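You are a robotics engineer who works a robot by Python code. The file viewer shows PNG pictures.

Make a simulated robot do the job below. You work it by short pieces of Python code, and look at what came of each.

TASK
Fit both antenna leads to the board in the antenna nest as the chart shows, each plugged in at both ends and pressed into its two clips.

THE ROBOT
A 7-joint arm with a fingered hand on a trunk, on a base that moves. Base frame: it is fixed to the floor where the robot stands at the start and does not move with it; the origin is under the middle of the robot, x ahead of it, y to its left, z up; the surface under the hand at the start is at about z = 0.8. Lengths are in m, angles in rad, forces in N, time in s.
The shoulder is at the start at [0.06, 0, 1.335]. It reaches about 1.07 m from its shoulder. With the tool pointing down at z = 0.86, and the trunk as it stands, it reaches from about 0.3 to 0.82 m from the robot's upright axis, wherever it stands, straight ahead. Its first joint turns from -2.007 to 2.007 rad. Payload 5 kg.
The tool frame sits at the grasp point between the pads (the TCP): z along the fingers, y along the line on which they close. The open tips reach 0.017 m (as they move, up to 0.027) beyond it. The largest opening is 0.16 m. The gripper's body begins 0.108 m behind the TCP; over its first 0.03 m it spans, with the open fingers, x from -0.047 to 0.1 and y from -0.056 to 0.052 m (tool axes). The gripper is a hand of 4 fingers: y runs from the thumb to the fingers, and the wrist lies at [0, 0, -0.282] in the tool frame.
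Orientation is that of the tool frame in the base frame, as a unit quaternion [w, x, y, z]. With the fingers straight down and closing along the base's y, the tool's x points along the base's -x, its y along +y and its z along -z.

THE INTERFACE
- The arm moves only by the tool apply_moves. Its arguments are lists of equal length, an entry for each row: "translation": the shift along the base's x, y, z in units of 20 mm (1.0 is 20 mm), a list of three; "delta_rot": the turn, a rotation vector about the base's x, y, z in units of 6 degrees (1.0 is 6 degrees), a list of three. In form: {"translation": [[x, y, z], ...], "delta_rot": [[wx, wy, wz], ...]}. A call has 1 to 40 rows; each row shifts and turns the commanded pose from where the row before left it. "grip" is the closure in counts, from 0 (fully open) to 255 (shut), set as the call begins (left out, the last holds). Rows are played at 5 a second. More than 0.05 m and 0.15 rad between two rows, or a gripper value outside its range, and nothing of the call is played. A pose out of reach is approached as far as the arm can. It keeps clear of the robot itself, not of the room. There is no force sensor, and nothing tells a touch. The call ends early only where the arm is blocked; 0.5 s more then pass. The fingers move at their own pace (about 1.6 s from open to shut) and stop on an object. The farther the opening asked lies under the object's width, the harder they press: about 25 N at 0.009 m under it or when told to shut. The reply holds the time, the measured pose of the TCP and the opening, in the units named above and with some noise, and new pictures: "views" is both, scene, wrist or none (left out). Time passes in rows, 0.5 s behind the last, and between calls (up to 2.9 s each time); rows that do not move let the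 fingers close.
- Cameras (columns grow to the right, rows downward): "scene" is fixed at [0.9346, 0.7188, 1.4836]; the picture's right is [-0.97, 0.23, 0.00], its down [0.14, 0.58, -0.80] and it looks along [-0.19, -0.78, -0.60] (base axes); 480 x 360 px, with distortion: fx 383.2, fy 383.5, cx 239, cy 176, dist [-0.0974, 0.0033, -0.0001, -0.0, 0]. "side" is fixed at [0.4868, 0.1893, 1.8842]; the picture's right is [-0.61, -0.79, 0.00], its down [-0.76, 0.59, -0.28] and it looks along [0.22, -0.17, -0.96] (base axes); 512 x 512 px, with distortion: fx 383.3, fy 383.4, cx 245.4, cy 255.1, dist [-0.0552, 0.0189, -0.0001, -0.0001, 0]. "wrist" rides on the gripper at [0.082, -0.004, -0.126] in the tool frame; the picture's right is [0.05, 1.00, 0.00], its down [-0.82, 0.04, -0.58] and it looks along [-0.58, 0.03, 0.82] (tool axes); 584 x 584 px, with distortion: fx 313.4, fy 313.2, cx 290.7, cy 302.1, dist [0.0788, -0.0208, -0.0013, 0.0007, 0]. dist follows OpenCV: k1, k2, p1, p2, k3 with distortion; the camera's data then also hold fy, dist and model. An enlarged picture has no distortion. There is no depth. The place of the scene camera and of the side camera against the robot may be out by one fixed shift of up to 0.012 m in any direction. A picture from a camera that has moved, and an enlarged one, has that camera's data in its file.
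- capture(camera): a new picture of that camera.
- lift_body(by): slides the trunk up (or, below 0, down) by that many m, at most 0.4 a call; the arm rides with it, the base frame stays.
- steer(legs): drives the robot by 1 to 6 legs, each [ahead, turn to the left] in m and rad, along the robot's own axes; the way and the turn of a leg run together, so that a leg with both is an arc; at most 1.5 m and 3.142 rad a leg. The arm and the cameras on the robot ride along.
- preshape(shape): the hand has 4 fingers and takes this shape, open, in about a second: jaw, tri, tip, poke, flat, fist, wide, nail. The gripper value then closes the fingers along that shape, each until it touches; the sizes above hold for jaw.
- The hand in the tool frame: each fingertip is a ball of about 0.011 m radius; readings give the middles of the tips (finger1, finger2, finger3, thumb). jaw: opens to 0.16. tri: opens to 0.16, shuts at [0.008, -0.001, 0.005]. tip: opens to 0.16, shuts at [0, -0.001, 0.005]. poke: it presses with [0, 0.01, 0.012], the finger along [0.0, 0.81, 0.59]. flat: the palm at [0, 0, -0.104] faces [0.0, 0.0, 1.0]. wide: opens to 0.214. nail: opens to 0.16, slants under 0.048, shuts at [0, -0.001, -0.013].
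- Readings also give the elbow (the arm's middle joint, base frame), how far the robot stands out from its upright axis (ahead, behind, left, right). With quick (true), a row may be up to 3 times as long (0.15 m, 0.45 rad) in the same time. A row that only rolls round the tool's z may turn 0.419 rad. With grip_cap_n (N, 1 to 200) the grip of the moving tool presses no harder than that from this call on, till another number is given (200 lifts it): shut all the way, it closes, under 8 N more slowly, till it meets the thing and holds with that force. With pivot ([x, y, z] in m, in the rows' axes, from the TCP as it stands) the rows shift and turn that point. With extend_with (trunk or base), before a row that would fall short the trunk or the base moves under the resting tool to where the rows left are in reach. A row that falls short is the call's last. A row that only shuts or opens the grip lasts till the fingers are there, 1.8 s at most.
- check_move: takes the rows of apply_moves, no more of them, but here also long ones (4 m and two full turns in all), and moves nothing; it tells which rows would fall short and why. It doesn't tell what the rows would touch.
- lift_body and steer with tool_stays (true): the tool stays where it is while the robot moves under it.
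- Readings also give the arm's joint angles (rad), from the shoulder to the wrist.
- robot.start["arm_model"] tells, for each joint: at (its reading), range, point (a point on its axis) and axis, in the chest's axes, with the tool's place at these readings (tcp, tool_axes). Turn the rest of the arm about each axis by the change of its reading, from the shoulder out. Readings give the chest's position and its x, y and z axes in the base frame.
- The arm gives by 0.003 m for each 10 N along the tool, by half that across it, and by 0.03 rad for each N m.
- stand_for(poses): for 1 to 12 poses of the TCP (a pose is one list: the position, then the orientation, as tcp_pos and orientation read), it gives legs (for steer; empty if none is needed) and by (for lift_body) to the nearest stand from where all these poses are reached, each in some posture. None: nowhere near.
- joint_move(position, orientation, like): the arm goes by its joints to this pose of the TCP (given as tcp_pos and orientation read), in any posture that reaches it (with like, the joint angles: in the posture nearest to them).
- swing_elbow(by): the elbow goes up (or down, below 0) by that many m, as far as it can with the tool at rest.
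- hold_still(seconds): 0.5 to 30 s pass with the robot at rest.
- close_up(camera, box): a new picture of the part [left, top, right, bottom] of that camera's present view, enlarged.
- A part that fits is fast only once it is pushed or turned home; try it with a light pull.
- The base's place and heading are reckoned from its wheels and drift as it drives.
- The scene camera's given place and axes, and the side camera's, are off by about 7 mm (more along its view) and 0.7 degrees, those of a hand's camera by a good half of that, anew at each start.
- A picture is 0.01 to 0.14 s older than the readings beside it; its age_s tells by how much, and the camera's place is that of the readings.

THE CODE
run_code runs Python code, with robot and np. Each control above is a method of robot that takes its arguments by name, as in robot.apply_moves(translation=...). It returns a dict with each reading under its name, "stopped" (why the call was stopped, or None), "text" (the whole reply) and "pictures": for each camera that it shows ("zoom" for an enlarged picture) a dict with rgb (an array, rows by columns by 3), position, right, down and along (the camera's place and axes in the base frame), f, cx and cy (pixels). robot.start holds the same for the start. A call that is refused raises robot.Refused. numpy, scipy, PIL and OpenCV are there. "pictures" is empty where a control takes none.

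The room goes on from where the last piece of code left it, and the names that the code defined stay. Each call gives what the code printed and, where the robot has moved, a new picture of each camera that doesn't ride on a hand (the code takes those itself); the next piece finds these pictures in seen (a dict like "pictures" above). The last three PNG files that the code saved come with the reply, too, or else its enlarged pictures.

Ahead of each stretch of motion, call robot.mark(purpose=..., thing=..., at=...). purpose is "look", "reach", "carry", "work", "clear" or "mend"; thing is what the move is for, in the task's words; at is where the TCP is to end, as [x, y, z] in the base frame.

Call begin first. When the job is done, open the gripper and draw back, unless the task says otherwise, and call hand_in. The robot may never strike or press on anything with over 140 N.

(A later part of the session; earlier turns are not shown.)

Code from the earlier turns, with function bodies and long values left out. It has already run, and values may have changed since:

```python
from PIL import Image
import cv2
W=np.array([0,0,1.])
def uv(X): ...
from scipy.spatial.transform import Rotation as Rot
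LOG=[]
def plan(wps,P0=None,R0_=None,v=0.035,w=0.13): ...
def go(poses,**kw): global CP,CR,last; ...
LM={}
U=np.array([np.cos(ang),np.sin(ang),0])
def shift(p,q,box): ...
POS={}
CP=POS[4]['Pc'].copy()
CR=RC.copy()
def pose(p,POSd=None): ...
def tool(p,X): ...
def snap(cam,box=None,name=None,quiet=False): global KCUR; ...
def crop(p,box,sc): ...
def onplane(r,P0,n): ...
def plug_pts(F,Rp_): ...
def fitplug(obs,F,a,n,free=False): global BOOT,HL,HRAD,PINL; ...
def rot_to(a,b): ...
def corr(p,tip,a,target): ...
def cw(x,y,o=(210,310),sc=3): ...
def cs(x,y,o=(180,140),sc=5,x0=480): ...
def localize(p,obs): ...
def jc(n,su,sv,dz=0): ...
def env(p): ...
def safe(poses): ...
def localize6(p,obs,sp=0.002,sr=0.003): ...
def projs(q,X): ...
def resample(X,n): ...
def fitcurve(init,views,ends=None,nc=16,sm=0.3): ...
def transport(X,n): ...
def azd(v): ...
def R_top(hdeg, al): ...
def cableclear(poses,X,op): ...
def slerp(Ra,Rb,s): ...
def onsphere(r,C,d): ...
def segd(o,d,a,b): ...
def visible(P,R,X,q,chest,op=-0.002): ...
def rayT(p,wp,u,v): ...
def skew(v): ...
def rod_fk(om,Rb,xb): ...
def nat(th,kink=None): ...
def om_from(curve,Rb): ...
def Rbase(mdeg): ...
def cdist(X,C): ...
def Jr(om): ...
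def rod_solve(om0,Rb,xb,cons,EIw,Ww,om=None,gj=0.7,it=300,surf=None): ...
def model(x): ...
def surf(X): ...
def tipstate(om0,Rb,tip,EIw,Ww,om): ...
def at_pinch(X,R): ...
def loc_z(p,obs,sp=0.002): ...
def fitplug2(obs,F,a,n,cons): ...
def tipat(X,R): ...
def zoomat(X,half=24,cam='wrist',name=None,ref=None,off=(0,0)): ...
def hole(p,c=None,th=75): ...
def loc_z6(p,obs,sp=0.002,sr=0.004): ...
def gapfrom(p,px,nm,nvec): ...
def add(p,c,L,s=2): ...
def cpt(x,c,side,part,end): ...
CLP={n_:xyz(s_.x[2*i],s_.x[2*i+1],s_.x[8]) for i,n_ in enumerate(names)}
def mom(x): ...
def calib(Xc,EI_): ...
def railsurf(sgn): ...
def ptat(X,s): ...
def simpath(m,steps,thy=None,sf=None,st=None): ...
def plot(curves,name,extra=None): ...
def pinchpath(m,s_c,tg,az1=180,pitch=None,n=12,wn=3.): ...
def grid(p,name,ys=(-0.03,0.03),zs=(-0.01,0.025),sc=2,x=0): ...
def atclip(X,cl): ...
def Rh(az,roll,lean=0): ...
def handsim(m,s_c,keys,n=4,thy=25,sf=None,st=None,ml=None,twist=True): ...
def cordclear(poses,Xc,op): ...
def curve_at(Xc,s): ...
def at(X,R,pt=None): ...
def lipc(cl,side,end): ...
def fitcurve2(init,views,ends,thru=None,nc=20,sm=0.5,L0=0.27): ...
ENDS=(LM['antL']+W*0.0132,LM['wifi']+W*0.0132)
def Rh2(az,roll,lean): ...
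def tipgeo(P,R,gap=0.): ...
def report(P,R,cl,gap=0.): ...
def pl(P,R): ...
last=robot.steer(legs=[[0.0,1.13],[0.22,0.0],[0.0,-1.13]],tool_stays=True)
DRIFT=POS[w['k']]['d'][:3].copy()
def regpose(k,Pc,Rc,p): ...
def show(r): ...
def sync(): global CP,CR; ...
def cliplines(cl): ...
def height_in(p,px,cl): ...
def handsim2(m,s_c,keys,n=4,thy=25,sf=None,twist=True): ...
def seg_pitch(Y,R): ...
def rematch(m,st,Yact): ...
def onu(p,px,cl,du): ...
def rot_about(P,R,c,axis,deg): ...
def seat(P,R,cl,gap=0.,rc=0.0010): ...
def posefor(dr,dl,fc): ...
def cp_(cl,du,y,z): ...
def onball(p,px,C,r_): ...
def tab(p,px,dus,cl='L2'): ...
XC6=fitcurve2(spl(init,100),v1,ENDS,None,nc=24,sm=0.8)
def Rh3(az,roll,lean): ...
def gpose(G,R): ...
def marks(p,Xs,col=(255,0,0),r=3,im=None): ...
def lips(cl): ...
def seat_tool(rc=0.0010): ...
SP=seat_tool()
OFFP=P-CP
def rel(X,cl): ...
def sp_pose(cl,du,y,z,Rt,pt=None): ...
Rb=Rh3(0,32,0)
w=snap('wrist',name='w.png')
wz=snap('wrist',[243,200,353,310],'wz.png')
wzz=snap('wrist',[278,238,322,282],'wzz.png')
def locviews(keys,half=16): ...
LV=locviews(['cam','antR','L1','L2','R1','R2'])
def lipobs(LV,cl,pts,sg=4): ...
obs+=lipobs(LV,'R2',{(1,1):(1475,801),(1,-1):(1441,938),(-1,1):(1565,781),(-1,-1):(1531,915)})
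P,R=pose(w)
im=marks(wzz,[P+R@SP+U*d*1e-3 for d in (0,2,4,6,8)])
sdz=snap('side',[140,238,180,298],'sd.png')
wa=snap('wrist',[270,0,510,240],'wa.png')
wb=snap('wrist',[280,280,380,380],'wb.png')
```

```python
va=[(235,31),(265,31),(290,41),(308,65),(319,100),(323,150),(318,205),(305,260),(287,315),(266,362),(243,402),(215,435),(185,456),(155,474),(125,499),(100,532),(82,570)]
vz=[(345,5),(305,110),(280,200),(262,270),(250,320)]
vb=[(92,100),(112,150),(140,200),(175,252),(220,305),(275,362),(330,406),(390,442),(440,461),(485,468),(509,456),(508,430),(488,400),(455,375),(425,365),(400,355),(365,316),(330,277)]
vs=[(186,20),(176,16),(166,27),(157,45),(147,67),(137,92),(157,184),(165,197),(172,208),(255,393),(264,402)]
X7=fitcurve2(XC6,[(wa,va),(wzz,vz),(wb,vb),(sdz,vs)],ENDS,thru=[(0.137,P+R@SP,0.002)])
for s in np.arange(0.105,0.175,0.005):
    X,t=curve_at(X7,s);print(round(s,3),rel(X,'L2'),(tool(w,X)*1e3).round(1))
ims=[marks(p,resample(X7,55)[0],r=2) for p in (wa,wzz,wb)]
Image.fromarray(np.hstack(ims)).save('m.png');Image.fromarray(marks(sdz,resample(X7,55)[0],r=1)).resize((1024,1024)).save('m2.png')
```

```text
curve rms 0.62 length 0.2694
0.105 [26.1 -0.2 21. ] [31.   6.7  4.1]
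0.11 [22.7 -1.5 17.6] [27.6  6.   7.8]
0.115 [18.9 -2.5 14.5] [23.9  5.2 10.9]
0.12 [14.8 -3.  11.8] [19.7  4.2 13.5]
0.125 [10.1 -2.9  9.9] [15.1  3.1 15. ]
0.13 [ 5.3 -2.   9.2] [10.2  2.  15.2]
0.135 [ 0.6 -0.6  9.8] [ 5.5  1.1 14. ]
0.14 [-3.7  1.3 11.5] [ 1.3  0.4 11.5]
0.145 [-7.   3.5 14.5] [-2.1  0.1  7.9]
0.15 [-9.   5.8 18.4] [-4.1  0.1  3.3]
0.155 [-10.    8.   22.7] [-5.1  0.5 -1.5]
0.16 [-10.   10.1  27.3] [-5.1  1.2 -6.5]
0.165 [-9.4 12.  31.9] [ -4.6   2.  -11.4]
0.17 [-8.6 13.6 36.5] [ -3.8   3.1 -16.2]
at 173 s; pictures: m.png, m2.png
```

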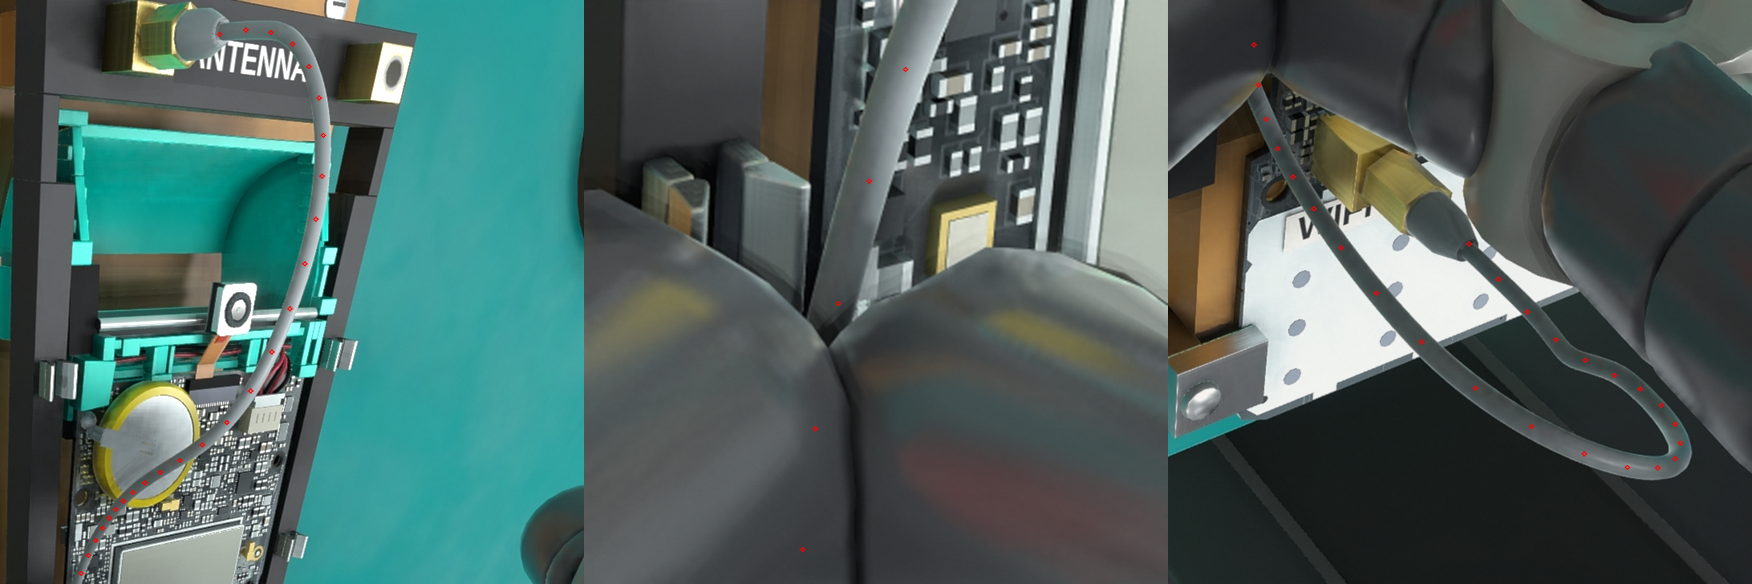

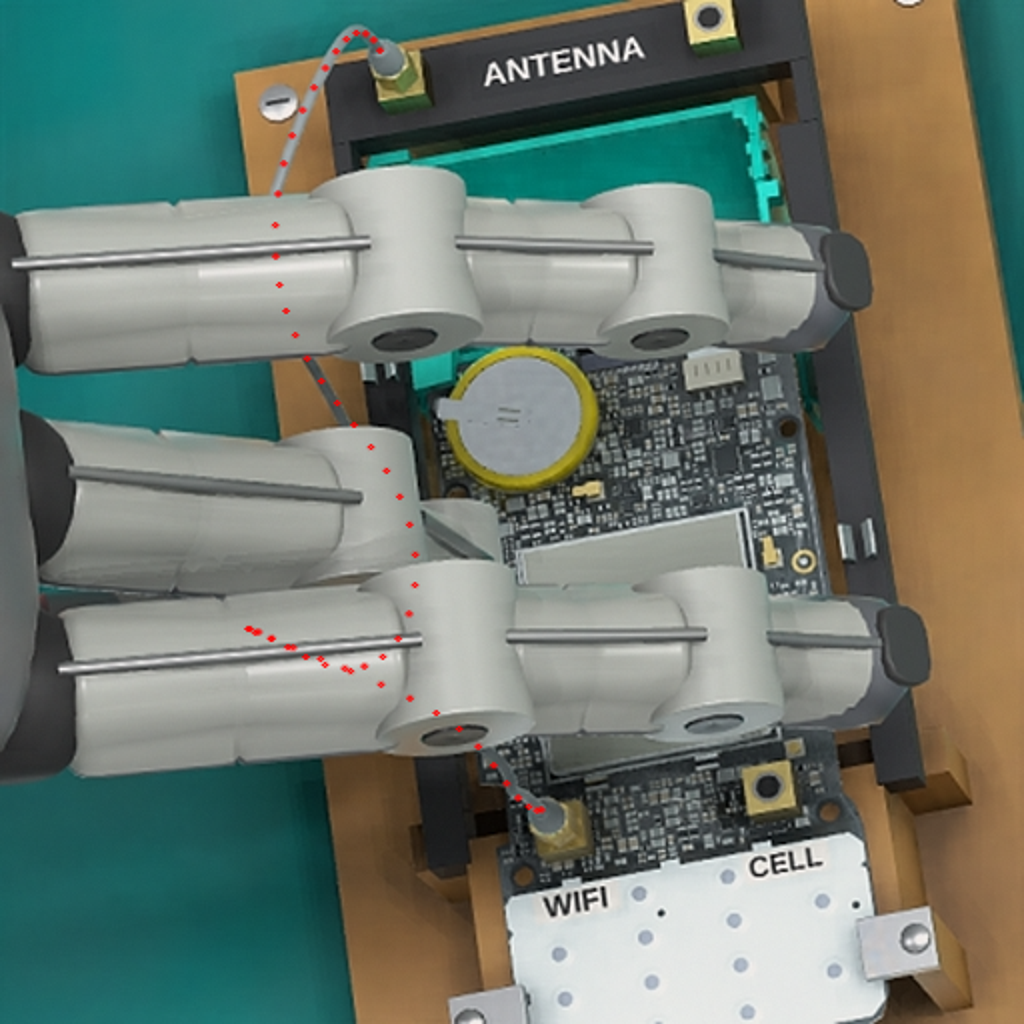

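```python
P,R=pose(w);OFFP=P-CP;OFFR=R@CR.T
wps=[sp_pose('L2',-1.5,-0.7,6.8,Rb)+(0.003,),sp_pose('L2',0,-0.8,3.5,Rb)+(0.002,),sp_pose('L2',0,-1.4,-2.5,Rb)+(0.002,)]
ps=plan(wps);print(len(ps))
robot.mark(purpose='work',thing='grey lead, near left clip',at=list(ps[-1][0]-DRIFT))
r=go(ps)
w=snap('wrist',name='w.png');wz=snap('wrist',[243,200,353,310],'wz.png');wzz=snap('wrist',[278,238,322,282],'wzz.png')
POS[w['k']]['d']=np.r_[CP+OFFP-POS[w['k']]['P']+W*0.003,POS[65]['d'][3:]]
LV=locviews(['cam','antR','L1','L2','R1','R2'])
```

```text
8
t 175.3 stopped None uv [0.0376 0.0455 0.8597] err mm [1.  4.3 5.6] deg [-0.28  0.15 -0.04]
 open 0.0002 tips [[0.03, 0.1082, -0.0023], [0.0002, 0.0075, 0.0059], [-0.0291, 0.107, -0.0019], [-0.0001, -0.0081, 0.0032]] q [-0.614, 1.229, -0.358, 1.55, -0.279, 0.974, 2.194] elbow [-0.15  0.11  1.42]
pose 66 reading-chain [1.  4.3 5.6] cam-chain [0.9 4.6 5.2] [-0.28  0.15 -0.04]
w.png wrist id 301 f 313.4 c 290.7 302.1
wz.png wrist id 302 f 1668.3 c 253.6 540.3
wzz.png wrist id 303 f 4164.9 c 168.4 849.7
at 175 s; pictures: scene, side, wz.png, wzz.png, m.png
```

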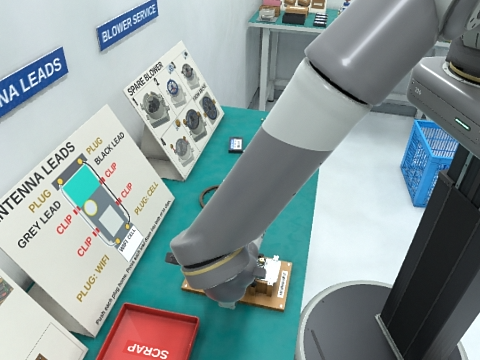

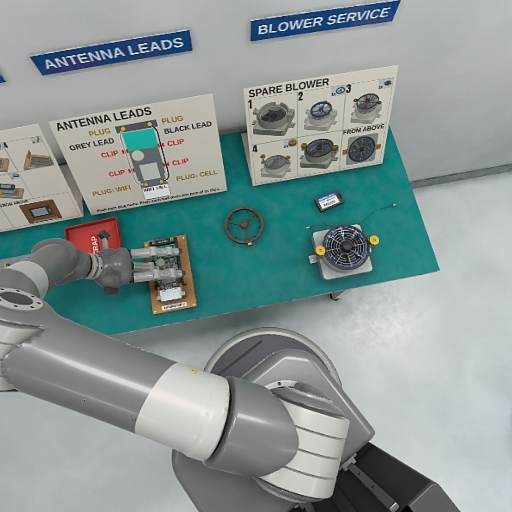

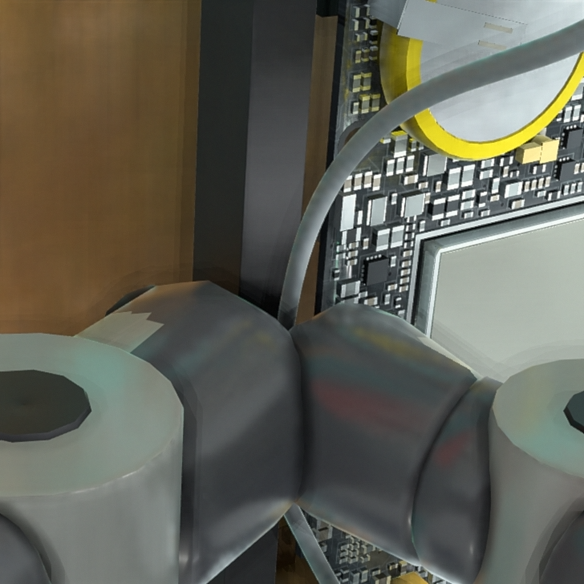

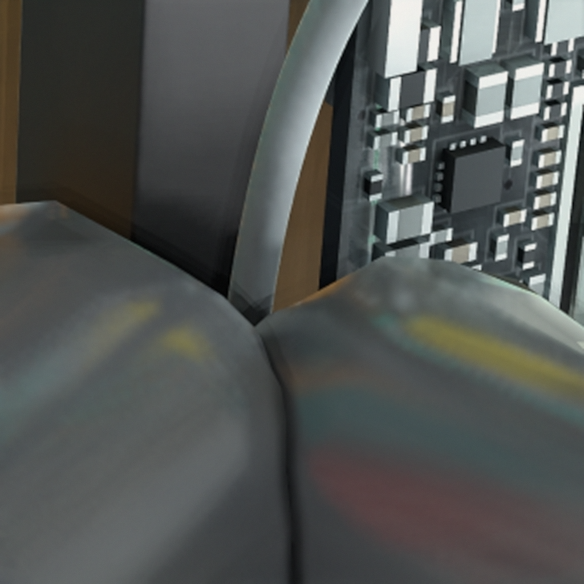

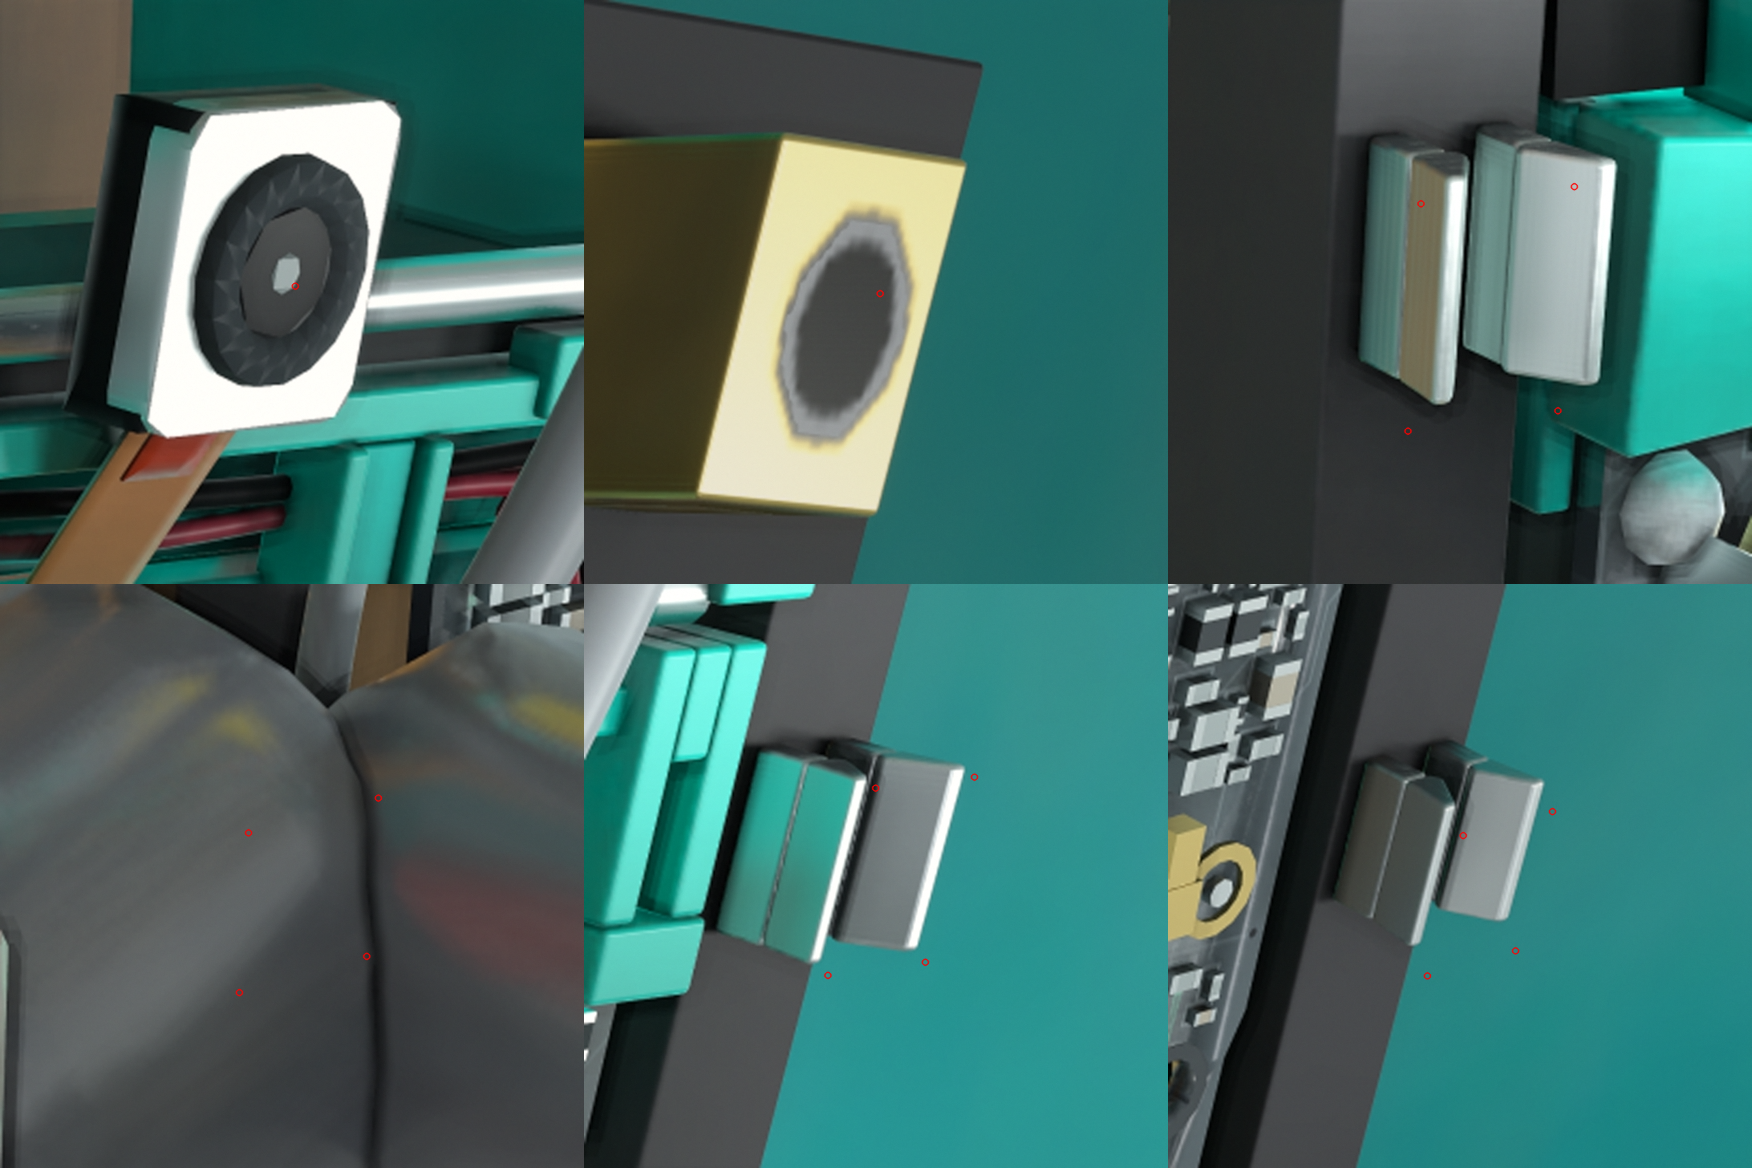

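```python
obs=[(LM['cam'],(286,273),LV['cam'],3),(LM['antR'],(845-584,330),LV['antR'],3)]
obs+=lipobs(LV,'L1',{(1,1):(1456,171),(1,-1):(1442,397),(-1,1):(1608,161),(-1,-1):(1592,378)})
obs+=lipobs(LV,'R1',{(1,1):(860,779),(1,-1):(815,957),(-1,1):(958,769),(-1,-1):(911,944)})
obs+=lipobs(LV,'R2',{(1,1):(1450,805),(1,-1):(1414,940),(-1,1):(1537,785),(-1,-1):(1504,915)})
loc_z6(w,obs,sp=0.005,sr=0.006)
P,R=pose(w);print('off',((P-CP)*1e3).round(2),np.degrees(Rot.from_matrix(R@CR.T).as_rotvec()).round(2))
TB=np.array([0,-0.0080,0.0040]);FB=np.array([0,0.0075,0.0071]);SP2=seat_tool();print(SP2)
print('seat',rel(P+R@SP2,'L2'));report(P,R,'L2')
for px in [(252,305),(257,250),(268,180),(290,100),(335,5)]:
    tab(wzz,px,[0,2,4,6,8,10,12,14])
for px in [(297,520),(326,575)]: tab(wz,px,[-22,-18,-14,-10])
im=marks(wzz,[cp_('L2',d,0,1.1) for d in (0,3,6,9,12)],(0,255,0));im=marks(wzz,[cp_('L2',d,0,3.25) for d in (0,3,6,9,12)],im=im);im=marks(wzz,[cp_('L2',d,y,0) for d in (6,9,12,15) for y in(-3.6,3.6)],(0,0,255),im=im);Image.fromarray(im).save('m.png')
```

```text
loc [ 2.13  2.76  3.91 -2.46 -6.25  3.15] [ 2.5  0.2  0.7  0.2 -0.2  0.8 -0.1 -0.2 -1.  -0.6 -1.3 -0.1 -0.7 -0.4 -1.1  0.9 -1.1 -0.4 -1.3  1.1  0.7 -0.8  1.   0.   0.8 -1.5  0.1  0.3]
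off [2.5  4.53 6.08] [-0.25 -0.29  0.14]
[ 0.     -0.0007  0.015 ]
seat [0.3 1.6 2.2]
 thumb-rail 0.4 thumb-clip -0.8 finger-rail 2.9 finger-clip -1.5 | finger ctr [ 0.3 -1.2 13.3] nail [-5.7 -6.2  2.5] thumbnail [-5.7  8.  -6.8]
(252, 305) [[0.0, -5.6, -5.0], [2.0, -3.4, -1.9], [4.0, -1.2, 1.3], [6.0, 0.9, 4.4], [8.0, 3.1, 7.6], [10.0, 5.3, 10.7], [12.0, 7.5, 13.9], [14.0, 9.7, 17.0]]
(257, 250) [[-0.0, -8.5, -9.2], [2.0, -6.3, -6.0], [4.0, -4.0, -2.7], [6.0, -1.8, 0.5], [8.0, 0.5, 3.8], [10.0, 2.7, 7.0], [12.0, 5.0, 10.3], [14.0, 7.2, 13.5]]
(268, 180) [[0.0, -12.7, -14.7], [2.0, -10.3, -11.3], [4.0, -8.0, -7.9], [6.0, -5.6, -4.6], [8.0, -3.3, -1.2], [10.0, -0.9, 2.2], [12.0, 1.4, 5.6], [14.0, 3.8, 9.0]]
(290, 100) [[0.0, -18.1, -21.2], [2.0, -15.7, -17.7], [4.0, -13.2, -14.2], [6.0, -10.7, -10.6], [8.0, -8.2, -7.1], [10.0, -5.7, -3.5], [12.0, -3.2, 0.0], [14.0, -0.8, 3.6]]
(335, 5) [[0.0, -26.0, -29.3], [2.0, -23.3, -25.5], [4.0, -20.7, -21.8], [6.0, -18.0, -18.1], [8.0, -15.3, -14.3], [10.0, -12.6, -10.6], [12.0, -10.0, -6.8], [14.0, -7.3, -3.1]]
(297, 520) [[-22.0, -5.1, 0.1], [-18.0, -1.7, 4.9], [-14.0, 1.7, 9.7], [-10.0, 5.1, 14.4]]
(326, 575) [[-22.0, -2.2, 10.2], [-18.0, 1.1, 14.6], [-14.0, 4.4, 19.0], [-10.0, 7.7, 23.3]]
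at 175 s; pictures: m.png
```

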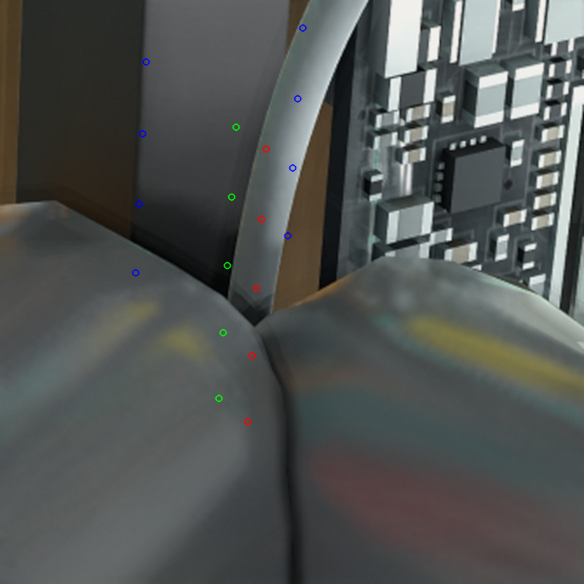

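```python
Zprev=wzz
ps=plan([sp_pose('L2',0,-1.0,-7.5,Rb)+(0.0025,)])
robot.mark(purpose='work',thing='grey lead, near left clip',at=list(ps[-1][0]-DRIFT))
r=go(ps)
w=snap('wrist',name='w.png');wz=snap('wrist',[243,200,353,310],'wz.png');wzz=snap('wrist',[278,238,322,282],'wzz.png')
POS[w['k']]['d']=np.r_[P-W*0.0005-POS[w['k']]['P'],POS[66]['d'][3:]]
LV=locviews(['cam','antR','L1','L2','R1','R2'])
```

```text
t 176.1 stopped None uv [0.0372 0.0458 0.8593] err mm [ 0.6  4.3 10.2] deg [-0.58 -0.    0.01]
 open 0.0002 tips [[0.03, 0.1082, -0.0023], [0.0003, 0.0099, 0.0056], [-0.0291, 0.107, -0.0019], [-0.0005, -0.0075, 0.0029]] q [-0.616, 1.236, -0.358, 1.541, -0.279, 0.979, 2.197] elbow [-0.16  0.12  1.43]
pose 67 reading-chain [ 0.6  4.3 10.2] cam-chain [-0.5  4.9 10.2] [-0.58 -0.    0.01]
w.png wrist id 310 f 313.4 c 290.7 302.1
wz.png wrist id 311 f 1668.3 c 253.6 540.3
wzz.png wrist id 312 f 4164.9 c 168.4 849.7
at 176 s; pictures: scene, side, wz.png, wzz.png, m.png
```

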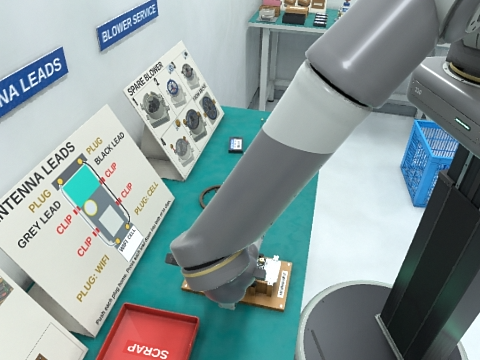

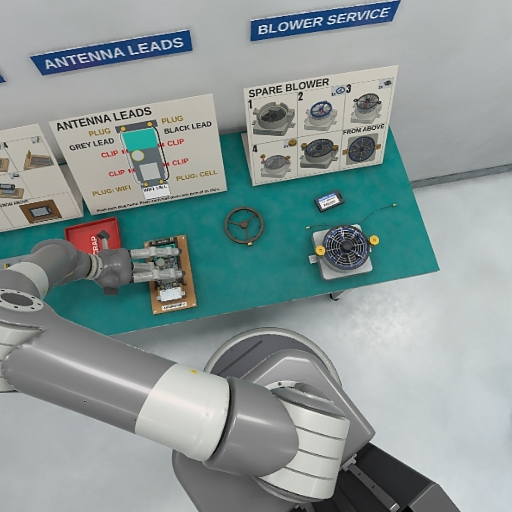

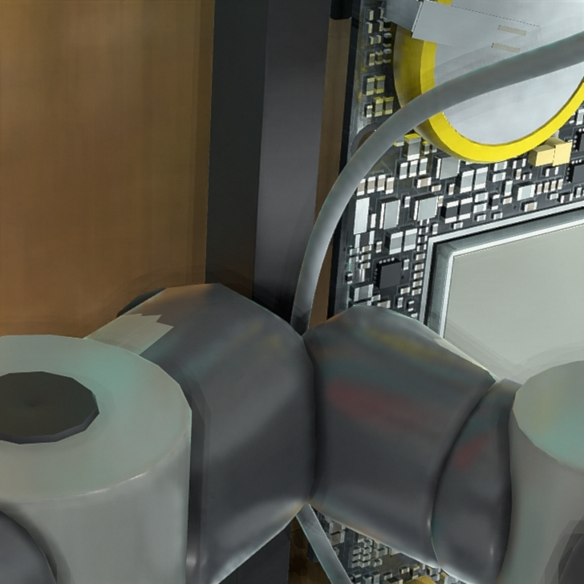

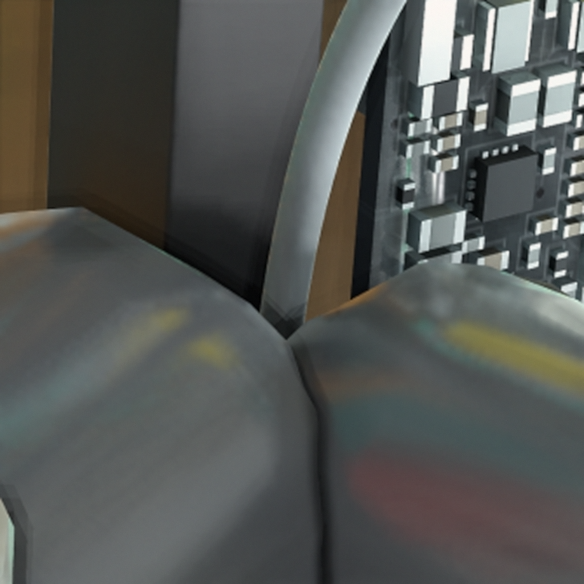

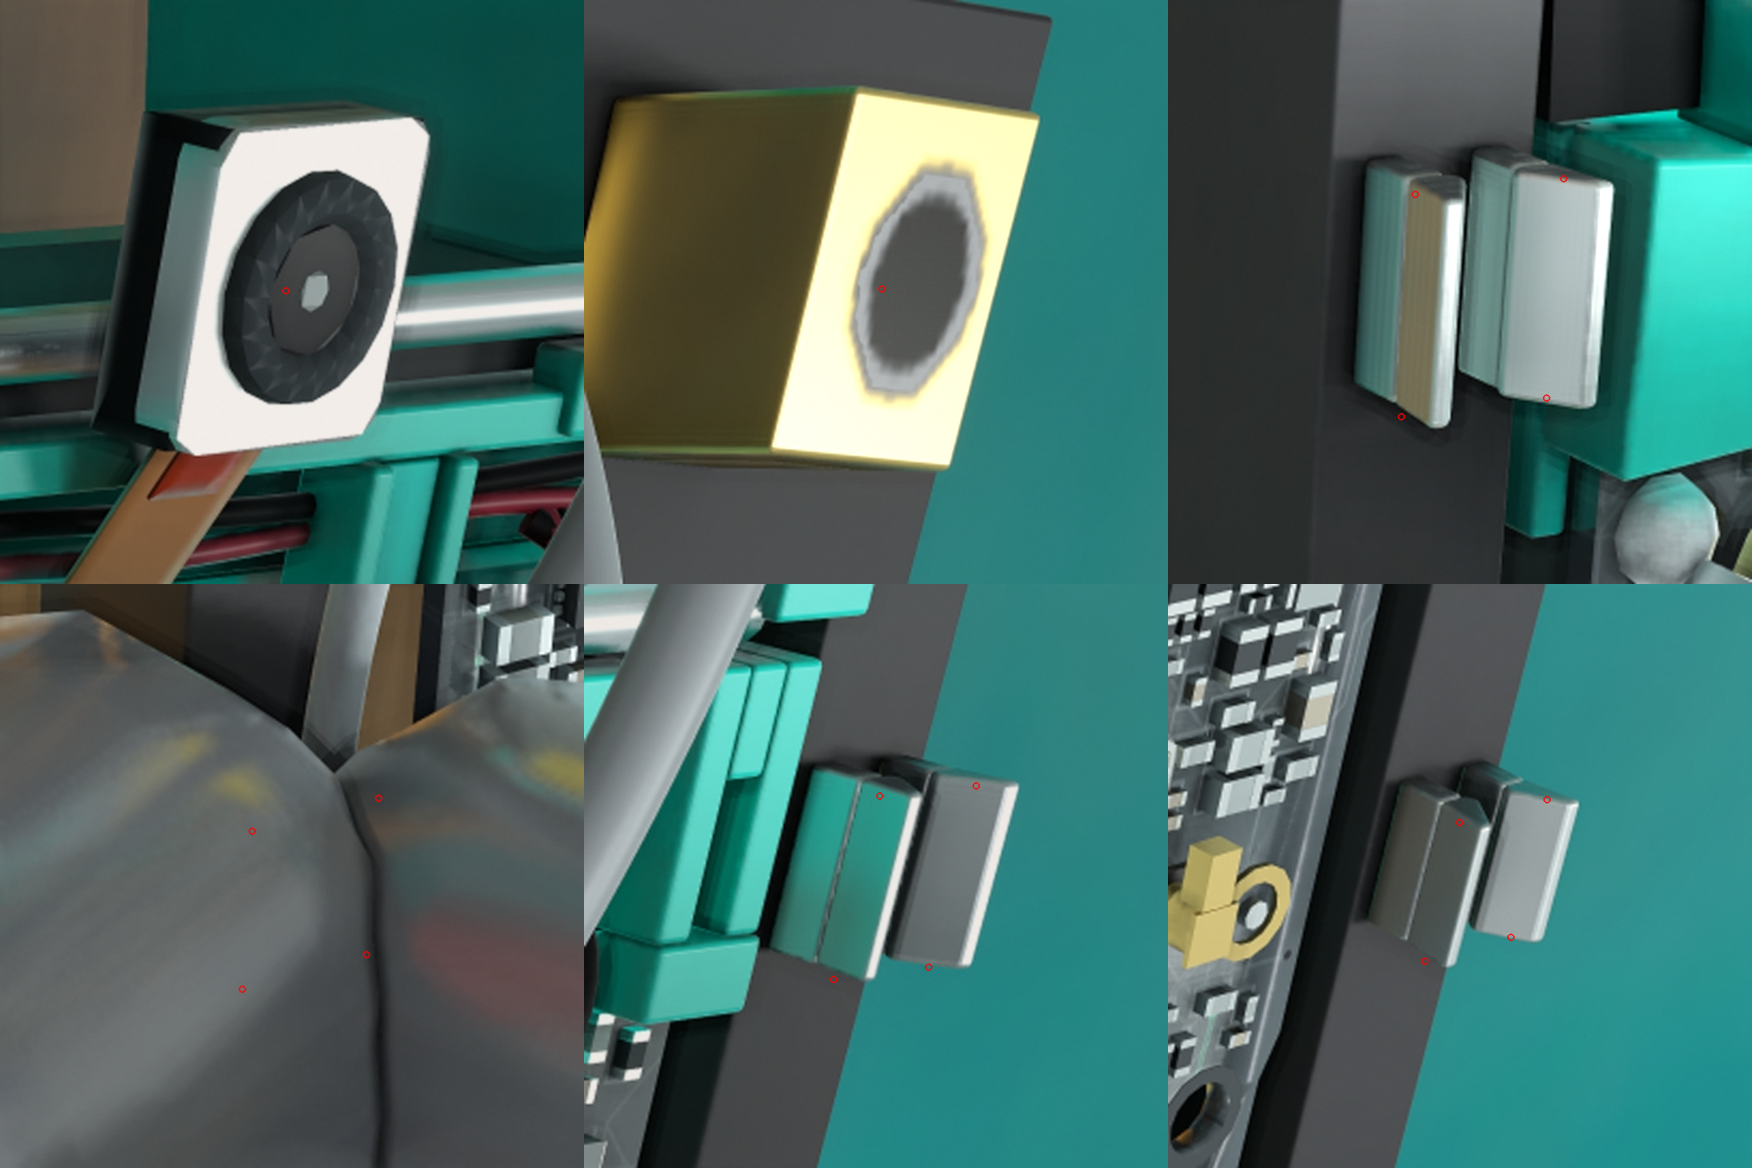

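```python
w66=LOG[301];wzz66=Zprev
obs=[(LM['cam'],(315,291),LV['cam'],3),(LM['antR'],(918-584,283),LV['antR'],3)]
obs+=lipobs(LV,'L1',{(1,1):(1454,195),(1,-1):(1439,421),(-1,1):(1605,185),(-1,-1):(1589,402)})
obs+=lipobs(LV,'R1',{(1,1):(916,797),(1,-1):(870,975),(-1,1):(1012,786),(-1,-1):(966,961)})
obs+=lipobs(LV,'R2',{(1,1):(1486,826),(1,-1):(1450,961),(-1,1):(1573,805),(-1,-1):(1539,936)})
loc_z6(w,obs,sp=0.005,sr=0.008)
for ww,f_,t_ in ((w66,(0,0.0075,0.0071),(0,-0.0080,0.0040)),(w,(0,0.0099,0.0068),(0,-0.0074,0.0037))):
    P,R=pose(ww);FB=np.array(f_);TB=np.array(t_)
    print('F',rel(P+R@FB,'L2'),'T',rel(P+R@TB,'L2'));report(P,R,'L2')
for px in [(284,310),(290,250),(302,180),(325,100)]:
    tab(wzz,px,[2,4,6,8,10,12,14])
print(shift(wzz66,wzz,(440,130,520,220)),shift(wzz66,wzz,(225,230,295,300)),shift(wzz66,wzz,(350,245,450,285)))
Image.fromarray(np.hstack([wzz66['rgb'],wzz['rgb']])).save('m.png')
```

```text
loc [ 2.64  3.02  5.63 -3.71 -6.51  1.58] [ 2.5 -0.   0.8  0.4 -0.2  0.8 -0.1 -0.1 -1.  -0.7 -1.4 -0.1 -0.9 -0.6 -1.1  0.8 -1.  -0.5 -1.4  1.2  0.8 -0.8  1.   0.2  0.8 -1.3  0.2  0.4]
F [ 0.3 -1.2 13.3] T [ 0.3 13.6  7.7]
 thumb-rail 0.4 thumb-clip -0.8 finger-rail 2.9 finger-clip -1.5 | finger ctr [ 0.3 -1.2 13.3] nail [-5.7 -6.2  2.5] thumbnail [-5.7  8.  -6.8]
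F [ 0.3 -2.3 13.5] T [ 0.3 14.   6.8]
 thumb-rail 0.3 thumb-clip -0.6 finger-rail 3.1 finger-clip -1.3 | finger ctr [ 0.3 -2.3 13.5] nail [-5.7 -7.3  2.7] thumbnail [-5.6  8.4 -7.6]
(284, 310) [[2.0, -3.6, -2.3], [4.0, -1.4, 0.9], [6.0, 0.8, 4.0], [8.0, 3.0, 7.1], [10.0, 5.2, 10.3], [12.0, 7.4, 13.4], [14.0, 9.6, 16.5]]
(290, 250) [[2.0, -6.8, -6.7], [4.0, -4.5, -3.4], [6.0, -2.3, -0.2], [8.0, 0.0, 3.1], [10.0, 2.3, 6.3], [12.0, 4.6, 9.5], [14.0, 6.9, 12.8]]
(302, 180) [[2.0, -11.0, -12.0], [4.0, -8.6, -8.6], [6.0, -6.2, -5.3], [8.0, -3.8, -1.9], [10.0, -1.4, 1.5], [12.0, 1.0, 4.9], [14.0, 3.4, 8.2]]
(325, 100) [[2.0, -16.5, -18.4], [4.0, -13.9, -14.8], [6.0, -11.4, -11.3], [8.0, -8.9, -7.8], [10.0, -6.3, -4.2], [12.0, -3.8, -0.7], [14.0, -1.2, 2.9]]
(np.float32(32.3), np.float32(8.3), 0.98) (np.float32(33.1), np.float32(8.4), 0.99) (np.float32(32.7), np.float32(8.1), 0.92)
at 176 s; pictures: m.png
```

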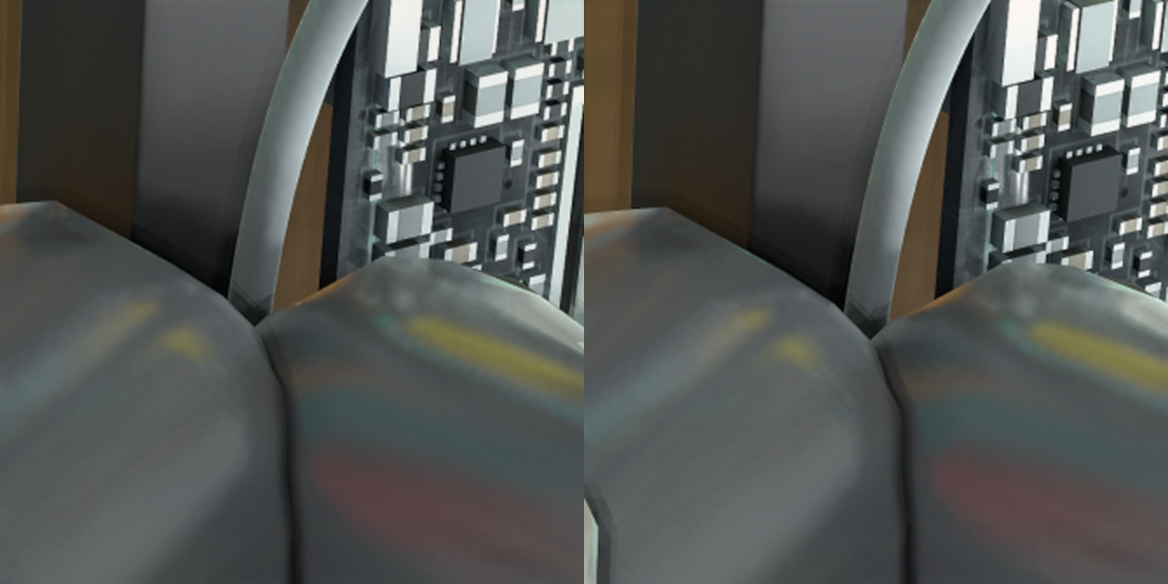

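```python
seenk=set()
for p in LOG:
    if p['k'] in seenk: continue
    seenk.add(p['k']);t=p['tips']*1e3
    print(p['k'],p['id'],'t',POS[p['k']].get('t'),'uv',uv(p['P']+ (DRIFT if p['k']>=56 else 0)).round(4),'F',t[1,1:].round(1),'T',t[3,1:].round(1),'D',round(float(np.linalg.norm(t[1]-t[3])),1),'f1',t[0,1].round(0))
```

```text
0 0 t None uv [ 0.1034 -0.5646  1.091 ] F [91.1  6.3] T [-92.9   4.4] D 184.0 f1 125.0
1 4 t None uv [ 0.1325 -0.1488  0.9976] F [19.6  6.8] T [-22.8   4.2] D 42.5 f1 123.0
2 19 t None uv [-0.0334 -0.1239  0.8383] F [ 17.7 -12.4] T [-20.7 -13.7] D 38.4 f1 124.0
3 24 t None uv [-0.0312 -0.1211  0.8   ] F [ 19.5 -11.5] T [-20.7 -13.7] D 40.3 f1 125.0
4 26 t 16.8 uv [-0.0312 -0.1211  0.799 ] F [ 19.5 -11.5] T [-20.7 -13.7] D 40.3 f1 125.0
5 27 t 17.4 uv [-0.0303 -0.1215  0.7975] F [ 19.5 -11.5] T [-20.7 -13.7] D 40.3 f1 125.0
6 28 t 18.3 uv [-0.0301 -0.1217  0.7976] F [  8.6 -11.5] T [-14.2 -14.2] D 23.0 f1 125.0
7 30 t 20.3 uv [-0.0114 -0.1238  0.8875] F [  7.3 -12.2] T [-12.2 -14.4] D 19.6 f1 100.0
8 36 t 23.9 uv [0.1304 0.0147 1.0566] F [  7.3 -12.2] T [-12.2 -14.4] D 19.6 f1 100.0
9 39 t 28.2 uv [-0.0668  0.0041  0.8751] F [  7.3 -12.2] T [-12.2 -14.4] D 19.6 f1 100.0
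10 45 t 31.9 uv [0.1246 0.0054 1.0859] F [  7.3 -12.2] T [-12.2 -14.4] D 19.6 f1 100.0
11 48 t 37.9 uv [-0.0843  0.0099  0.8804] F [  7.3 -12.2] T [-12.2 -14.4] D 19.6 f1 100.0
12 53 t 39.7 uv [-0.0956  0.0052  0.85  ] F [  7.3 -12.2] T [-12.2 -14.4] D 19.6 f1 100.0
13 57 t 44.0 uv [-0.086   0.0018  0.9308] F [ 22.8 -11. ] T [-24.8 -13.5] D 47.7 f1 125.0
14 63 t 47.8 uv [ 0.1714 -0.01    0.8472] F [15.6  4.8] T [-23.5   4.3] D 39.1 f1 123.0
15 66 t 49.1 uv [ 0.1727 -0.0108  0.8192] F [20.1  6.1] T [-21.8   3.7] D 42.0 f1 124.0
16 69 t 49.8 uv [ 0.172  -0.0089  0.8191] F [20.1  6.1] T [-21.5   3.7] D 41.7 f1 124.0
17 70 t 50.5 uv [ 0.1715 -0.0106  0.8203] F [20.1  6.1] T [-22.8   5. ] D 42.9 f1 124.0
18 71 t 52.0 uv [ 0.1716 -0.0108  0.8203] F [8.9 6.1] T [-13.    4.5] D 22.0 f1 114.0
19 72 t 54.9 uv [0.1317 0.0243 0.8877] F [8.9 6.1] T [-12.8   3.2] D 21.9 f1 95.0
20 78 t 56.7 uv [0.1339 0.025  0.8774] F [8.9 6.1] T [-12.8   3.2] D 21.9 f1 95.0
21 80 t 57.8 uv [0.1333 0.022  0.8723] F [8.9 6.1] T [-12.8   3.2] D 21.9 f1 95.0
22 82 t 58.9 uv [0.134  0.022  0.8684] F [8.9 6.1] T [-12.8   3.2] D 21.9 f1 95.0
23 84 t 59.7 uv [0.1345 0.0228 0.8673] F [9.6 5.8] T [-12.8   3.2] D 22.6 f1 95.0
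24 86 t 61.4 uv [0.1334 0.0221 0.8712] F [9.4 6.7] T [-12.7   3.9] D 22.3 f1 100.0
25 88 t 64.6 uv [ 0.1631 -0.0165  0.9222] F [19.4  5.8] T [-21.3   3.6] D 40.8 f1 124.0
26 93 t 67.7 uv [-0.0597 -0.0327  0.8516] F [19.4  5.8] T [-21.3   3.6] D 40.8 f1 124.0
27 96 t 68.9 uv [-0.0557 -0.0365  0.8291] F [19.4  5.8] T [-21.3   3.6] D 40.8 f1 124.0
28 98 t 70.6 uv [-0.0534 -0.034   0.8313] F [8.2 8.3] T [-9.4  5.4] D 17.9 f1 124.0
29 100 t None uv [-0.0253 -0.0019  0.9084] F [7.4 7.2] T [-7.6  5. ] D 15.2 f1 95.0
30 103 t 76.5 uv [-0.0253 -0.0019  0.9084] F [7.4 7.2] T [-7.6  5. ] D 15.2 f1 95.0
31 112 t 89.1 uv [-0.0428  0.0002  0.9757] F [19.3  7. ] T [-21.4   4.9] D 40.8 f1 124.0
32 118 t 91.1 uv [-0.0429 -0.0139  0.889 ] F [19.3  7. ] T [-21.4   4.9] D 40.8 f1 124.0
33 121 t 92.3 uv [-0.0462 -0.0089  0.8698] F [19.3  7. ] T [-21.4   4.9] D 40.8 f1 124.0
34 122 t 93.6 uv [-0.0463 -0.009   0.8701] F [8.5 8. ] T [-11.3   6. ] D 19.9 f1 124.0
35 124 t 97.8 uv [-0.0035  0.01    0.9162] F [6.6 8.2] T [-11.9   4.9] D 18.8 f1 101.0
36 130 t 101.6 uv [-0.0065  0.0217  0.9156] F [6.6 8.2] T [-11.9   4.9] D 18.8 f1 101.0
37 133 t 103.7 uv [-0.0139  0.0091  0.9111] F [6.6 8.2] T [-11.9   4.9] D 18.8 f1 101.0
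38 139 t 108.4 uv [-0.0652 -0.0004  0.8589] F [7.1 6.6] T [-11.9   4.9] D 19.1 f1 101.0
39 144 t 109.5 uv [-0.073  -0.0027  0.8461] F [7.1 6.6] T [-11.9   4.9] D 19.1 f1 101.0
40 145 t 110.6 uv [-0.0724 -0.0039  0.8465] F [19.9  6. ] T [-22.1   3.8] D 42.1 f1 122.0
41 157 t 113.5 uv [-0.0788  0.0034  0.8276] F [15.2  6.1] T [-17.7   3.8] D 33.0 f1 122.0
42 163 t 114.4 uv [-0.0824  0.0051  0.8206] F [15.2  6.1] T [-17.7   3.8] D 33.0 f1 121.0
43 169 t 116.4 uv [-0.0802  0.0073  0.8205] F [9.  4.8] T [-13.1   3.7] D 22.1 f1 112.0
44 174 t 119.2 uv [0.0037 0.0166 0.8856] F [9.  4.8] T [-13.1   3.7] D 22.1 f1 96.0
45 181 t 120.1 uv [0.0027 0.0177 0.8759] F [9.  4.8] T [-13.1   3.7] D 22.1 f1 96.0
46 185 t 121.3 uv [0.0025 0.0194 0.8716] F [9.  4.8] T [-13.1   3.7] D 22.1 f1 96.0
47 189 t 122.3 uv [0.0013 0.0189 0.8694] F [9.  4.8] T [-11.9   2.9] D 21.0 f1 96.0
48 193 t 123.6 uv [0.0009 0.0195 0.87  ] F [10.5  5.7] T [-11.9   2.9] D 22.6 f1 96.0
49 202 t 126.9 uv [-0.0124  0.0406  0.9767] F [20.5  6.6] T [-21.9   4. ] D 42.5 f1 125.0
50 208 t 129.2 uv [0.0456 0.0932 0.9274] F [15.7  5.6] T [-19.3   4.1] D 35.0 f1 123.0
51 212 t 130.9 uv [0.0451 0.095  0.9266] F [7.  6.4] T [-10.5   4. ] D 17.7 f1 120.0
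52 219 t 132.8 uv [0.0291 0.0404 0.8853] F [7.  6.4] T [-10.5   4. ] D 17.7 f1 100.0
53 227 t 156.3 uv [0.0381 0.0347 0.8871] F [7.  6.4] T [-10.5   4. ] D 17.7 f1 100.0
54 230 t 158.2 uv [0.0354 0.0413 0.8677] F [7.  6.4] T [-10.5   4. ] D 17.7 f1 100.0
55 238 t 159.2 uv [0.035  0.0409 0.8621] F [7.5 6. ] T [-10.5   4. ] D 18.1 f1 102.0
56 241 t 159.7 uv [0.0282 0.0412 0.8622] F [7.5 6. ] T [-10.5   4. ] D 18.1 f1 103.0
57 243 t 160.8 uv [0.032  0.0426 0.8611] F [7.2 5.4] T [-10.5   4. ] D 17.8 f1 99.0
58 248 t 162.3 uv [0.0289 0.0486 0.8577] F [8.2 5.4] T [-10.5   4. ] D 18.8 f1 106.0
59 251 t 164.2 uv [0.0375 0.0472 0.8575] F [8.5 5.9] T [-9.8  3.9] D 18.4 f1 108.0
60 258 t 165.5 uv [0.0358 0.0521 0.852 ] F [14.8  6.9] T [-14.4   4.2] D 29.3 f1 124.0
61 263 t 166.5 uv [0.0365 0.049  0.8526] F [12.   5.7] T [-14.4   4.2] D 26.4 f1 124.0
62 266 t 167.5 uv [0.0365 0.0475 0.8545] F [11.6  7.1] T [-14.4   4.2] D 26.2 f1 124.0
63 269 t 168.3 uv [0.036  0.0475 0.8526] F [15.3  5.9] T [-16.4   4.3] D 31.7 f1 124.0
64 277 t 171.3 uv [0.0424 0.0639 0.8859] F [9.1 5.5] T [-9.8  3.7] D 19.0 f1 119.0
65 287 t 173.5 uv [0.0326 0.0427 0.8661] F [9.1 5.5] T [-9.8  3.7] D 19.0 f1 93.0
66 301 t 175.3 uv [0.0376 0.0455 0.8597] F [7.5 5.9] T [-8.1  3.2] D 15.8 f1 108.0
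67 310 t 176.1 uv [0.0372 0.0458 0.8593] F [9.9 5.6] T [-7.5  2.9] D 17.6 f1 108.0
at 176 s; pictures: none, as the robot has not moved
```

```python
P,R=pose(w);tips=np.array(last['fingertips'])
sd0=snap('side',quiet=True);sc0=snap('scene',quiet=True)
ims=[]
for i in (0,2):
    X=P+R@tips[i]
    a=zoomat(X,10,'side',ref=sd0);b=zoomat(X,12,'scene',ref=sc0);c=zoomat(X,40,'wrist',ref=w)
    row=[cv2.resize(marks(p,[X]),(584,584) if p['cam']!='scene' else (779,584),interpolation=cv2.INTER_CUBIC) for p in (a,b,c)]
    ims.append(np.hstack(row));print(a['f'],b['f'],c['f'])
Image.fromarray(np.vstack(ims)).save('m.png')
print([(p['id'],p['cam'],p['k'],int(p['f'])) for p in LOG if p['cam']!='wrist' and p['f']>1000])
```

```text
5654.8 5487.6 2359.4
5654.8 5487.6 2338.0
[(3, 'side', 0, 3194), (5, 'side', 1, 1081), (12, 'scene', 1, 2279), (13, 'side', 1, 2291), (14, 'scene', 1, 2243), (15, 'scene', 1, 1906), (16, 'scene', 1, 2269), (17, 'side', 1, 2294), (21, 'scene', 2, 1805), (25, 'scene', 3, 3006), (32, 'scene', 7, 1130), (33, 'scene', 7, 3026), (34, 'side', 7, 4341), (35, 'scene', 7, 3024), (38, 'side', 8, 1389), (40, 'scene', 9, 1206), (41, 'scene', 9, 2446), (42, 'side', 9, 2294), (44, 'scene', 9, 2246), (46, 'scene', 10, 1040), (47, 'scene', 10, 2983), (48, 'side', 11, 2294), (49, 'scene', 11, 1206), (50, 'scene', 11, 2446), (51, 'side', 11, 5654), (52, 'scene', 11, 5487), (53, 'side', 12, 5654), (54, 'scene', 12, 5487), (55, 'scene', 12, 1128), (56, 'side', 12, 1855), (57, 'side', 13, 1771), (58, 'scene', 13, 1128), (59, 'scene', 13, 5487), (60, 'side', 13, 5654), (61, 'scene', 13, 5487), (65, 'scene', 14, 2246), (67, 'scene', 15, 3354), (73, 'scene', 19, 3738), (74, 'scene', 19, 1119), (76, 'scene', 19, 5487), (79, 'scene', 20, 5487), (81, 'scene', 21, 5487), (83, 'scene',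 22, 5487), (85, 'scene', 23, 5487), (87, 'scene', 24, 5487), (88, 'scene', 25, 1128), (89, 'scene', 25, 5487), (90, 'side', 25, 5654), (91, 'side', 25, 2291), (92, 'scene', 25, 2995), (95, 'scene', 26, 2220), (97, 'scene', 27, 3500), (99, 'scene', 28, 3500), (101, 'scene', 29, 3006), (102, 'side', 29, 2291), (104, 'scene', 30, 1275), (106, 'scene', 30, 5487), (109, 'scene', 30, 1275), (110, 'scene', 30, 5487), (111, 'side', 30, 2291), (113, 'scene', 31, 1275), (114, 'side', 31, 1948), (117, 'scene', 31, 2691), (120, 'scene', 32, 2691), (123, 'scene', 34, 2691), (125, 'scene', 35, 1930), (126, 'side', 35, 2291), (127, 'scene', 35, 5487), (129, 'side', 35, 5543), (130, 'scene', 36, 5487), (132, 'side', 36, 2992), (133, 'scene', 37, 5487), (135, 'side', 37, 2992), (136, 'scene', 37, 1385), (137, 'side', 37, 2284), (139, 'scene', 38, 1204), (140, 'scene', 38, 4428), (141, 'side', 38, 1851), (144, 'scene', 39, 4428), (145, 'scene', 40, 1204), (148, 'scene', 40, 5487), (153, 'scene', 40, 1494), (154, 'side', 40, 1948), (156, 'scene', 40, 3492), (159, 'scene', 41, 3492), (173, 'side', 43, 2775), (176, 'scene', 44, 1280), (201, 'scene', 48, 2989), (203, 'scene', 49, 1626), (204, 'side', 49, 1764), (206, 'scene', 49, 3548), (207, 'scene', 49, 3556), (210, 'scene', 50, 1626), (215, 'scene', 51, 1626), (216, 'scene', 51, 3548), (217, 'scene', 51, 3556), (221, 'scene', 52, 1626), (222, 'side', 52, 2782), (224, 'scene', 52, 2037), (226, 'scene', 52, 3556), (232, 'side', 54, 2434), (234, 'scene', 54, 2037), (235, 'scene', 54, 3738), (236, 'side', 54, 4046), (240, 'scene', 55, 3738), (245, 'scene', 57, 3738), (253, 'scene', 59, 2494), (254, 'side', 59, 3474), (256, 'scene', 59, 5487), (262, 'side', 60, 4227), (274, 'side', 63, 2429), (275, 'scene', 63, 2037), (276, 'scene', 63, 3738),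 (296, 'scene', 65, 1626), (297, 'side', 65, 2434), (298, 'side', 65, 3254), (321, 'side', 67, 5654), (322, 'scene', 67, 5487), (324, 'side', 67, 5654), (325, 'scene', 67, 5487)]
at 176 s; pictures: m.png
```

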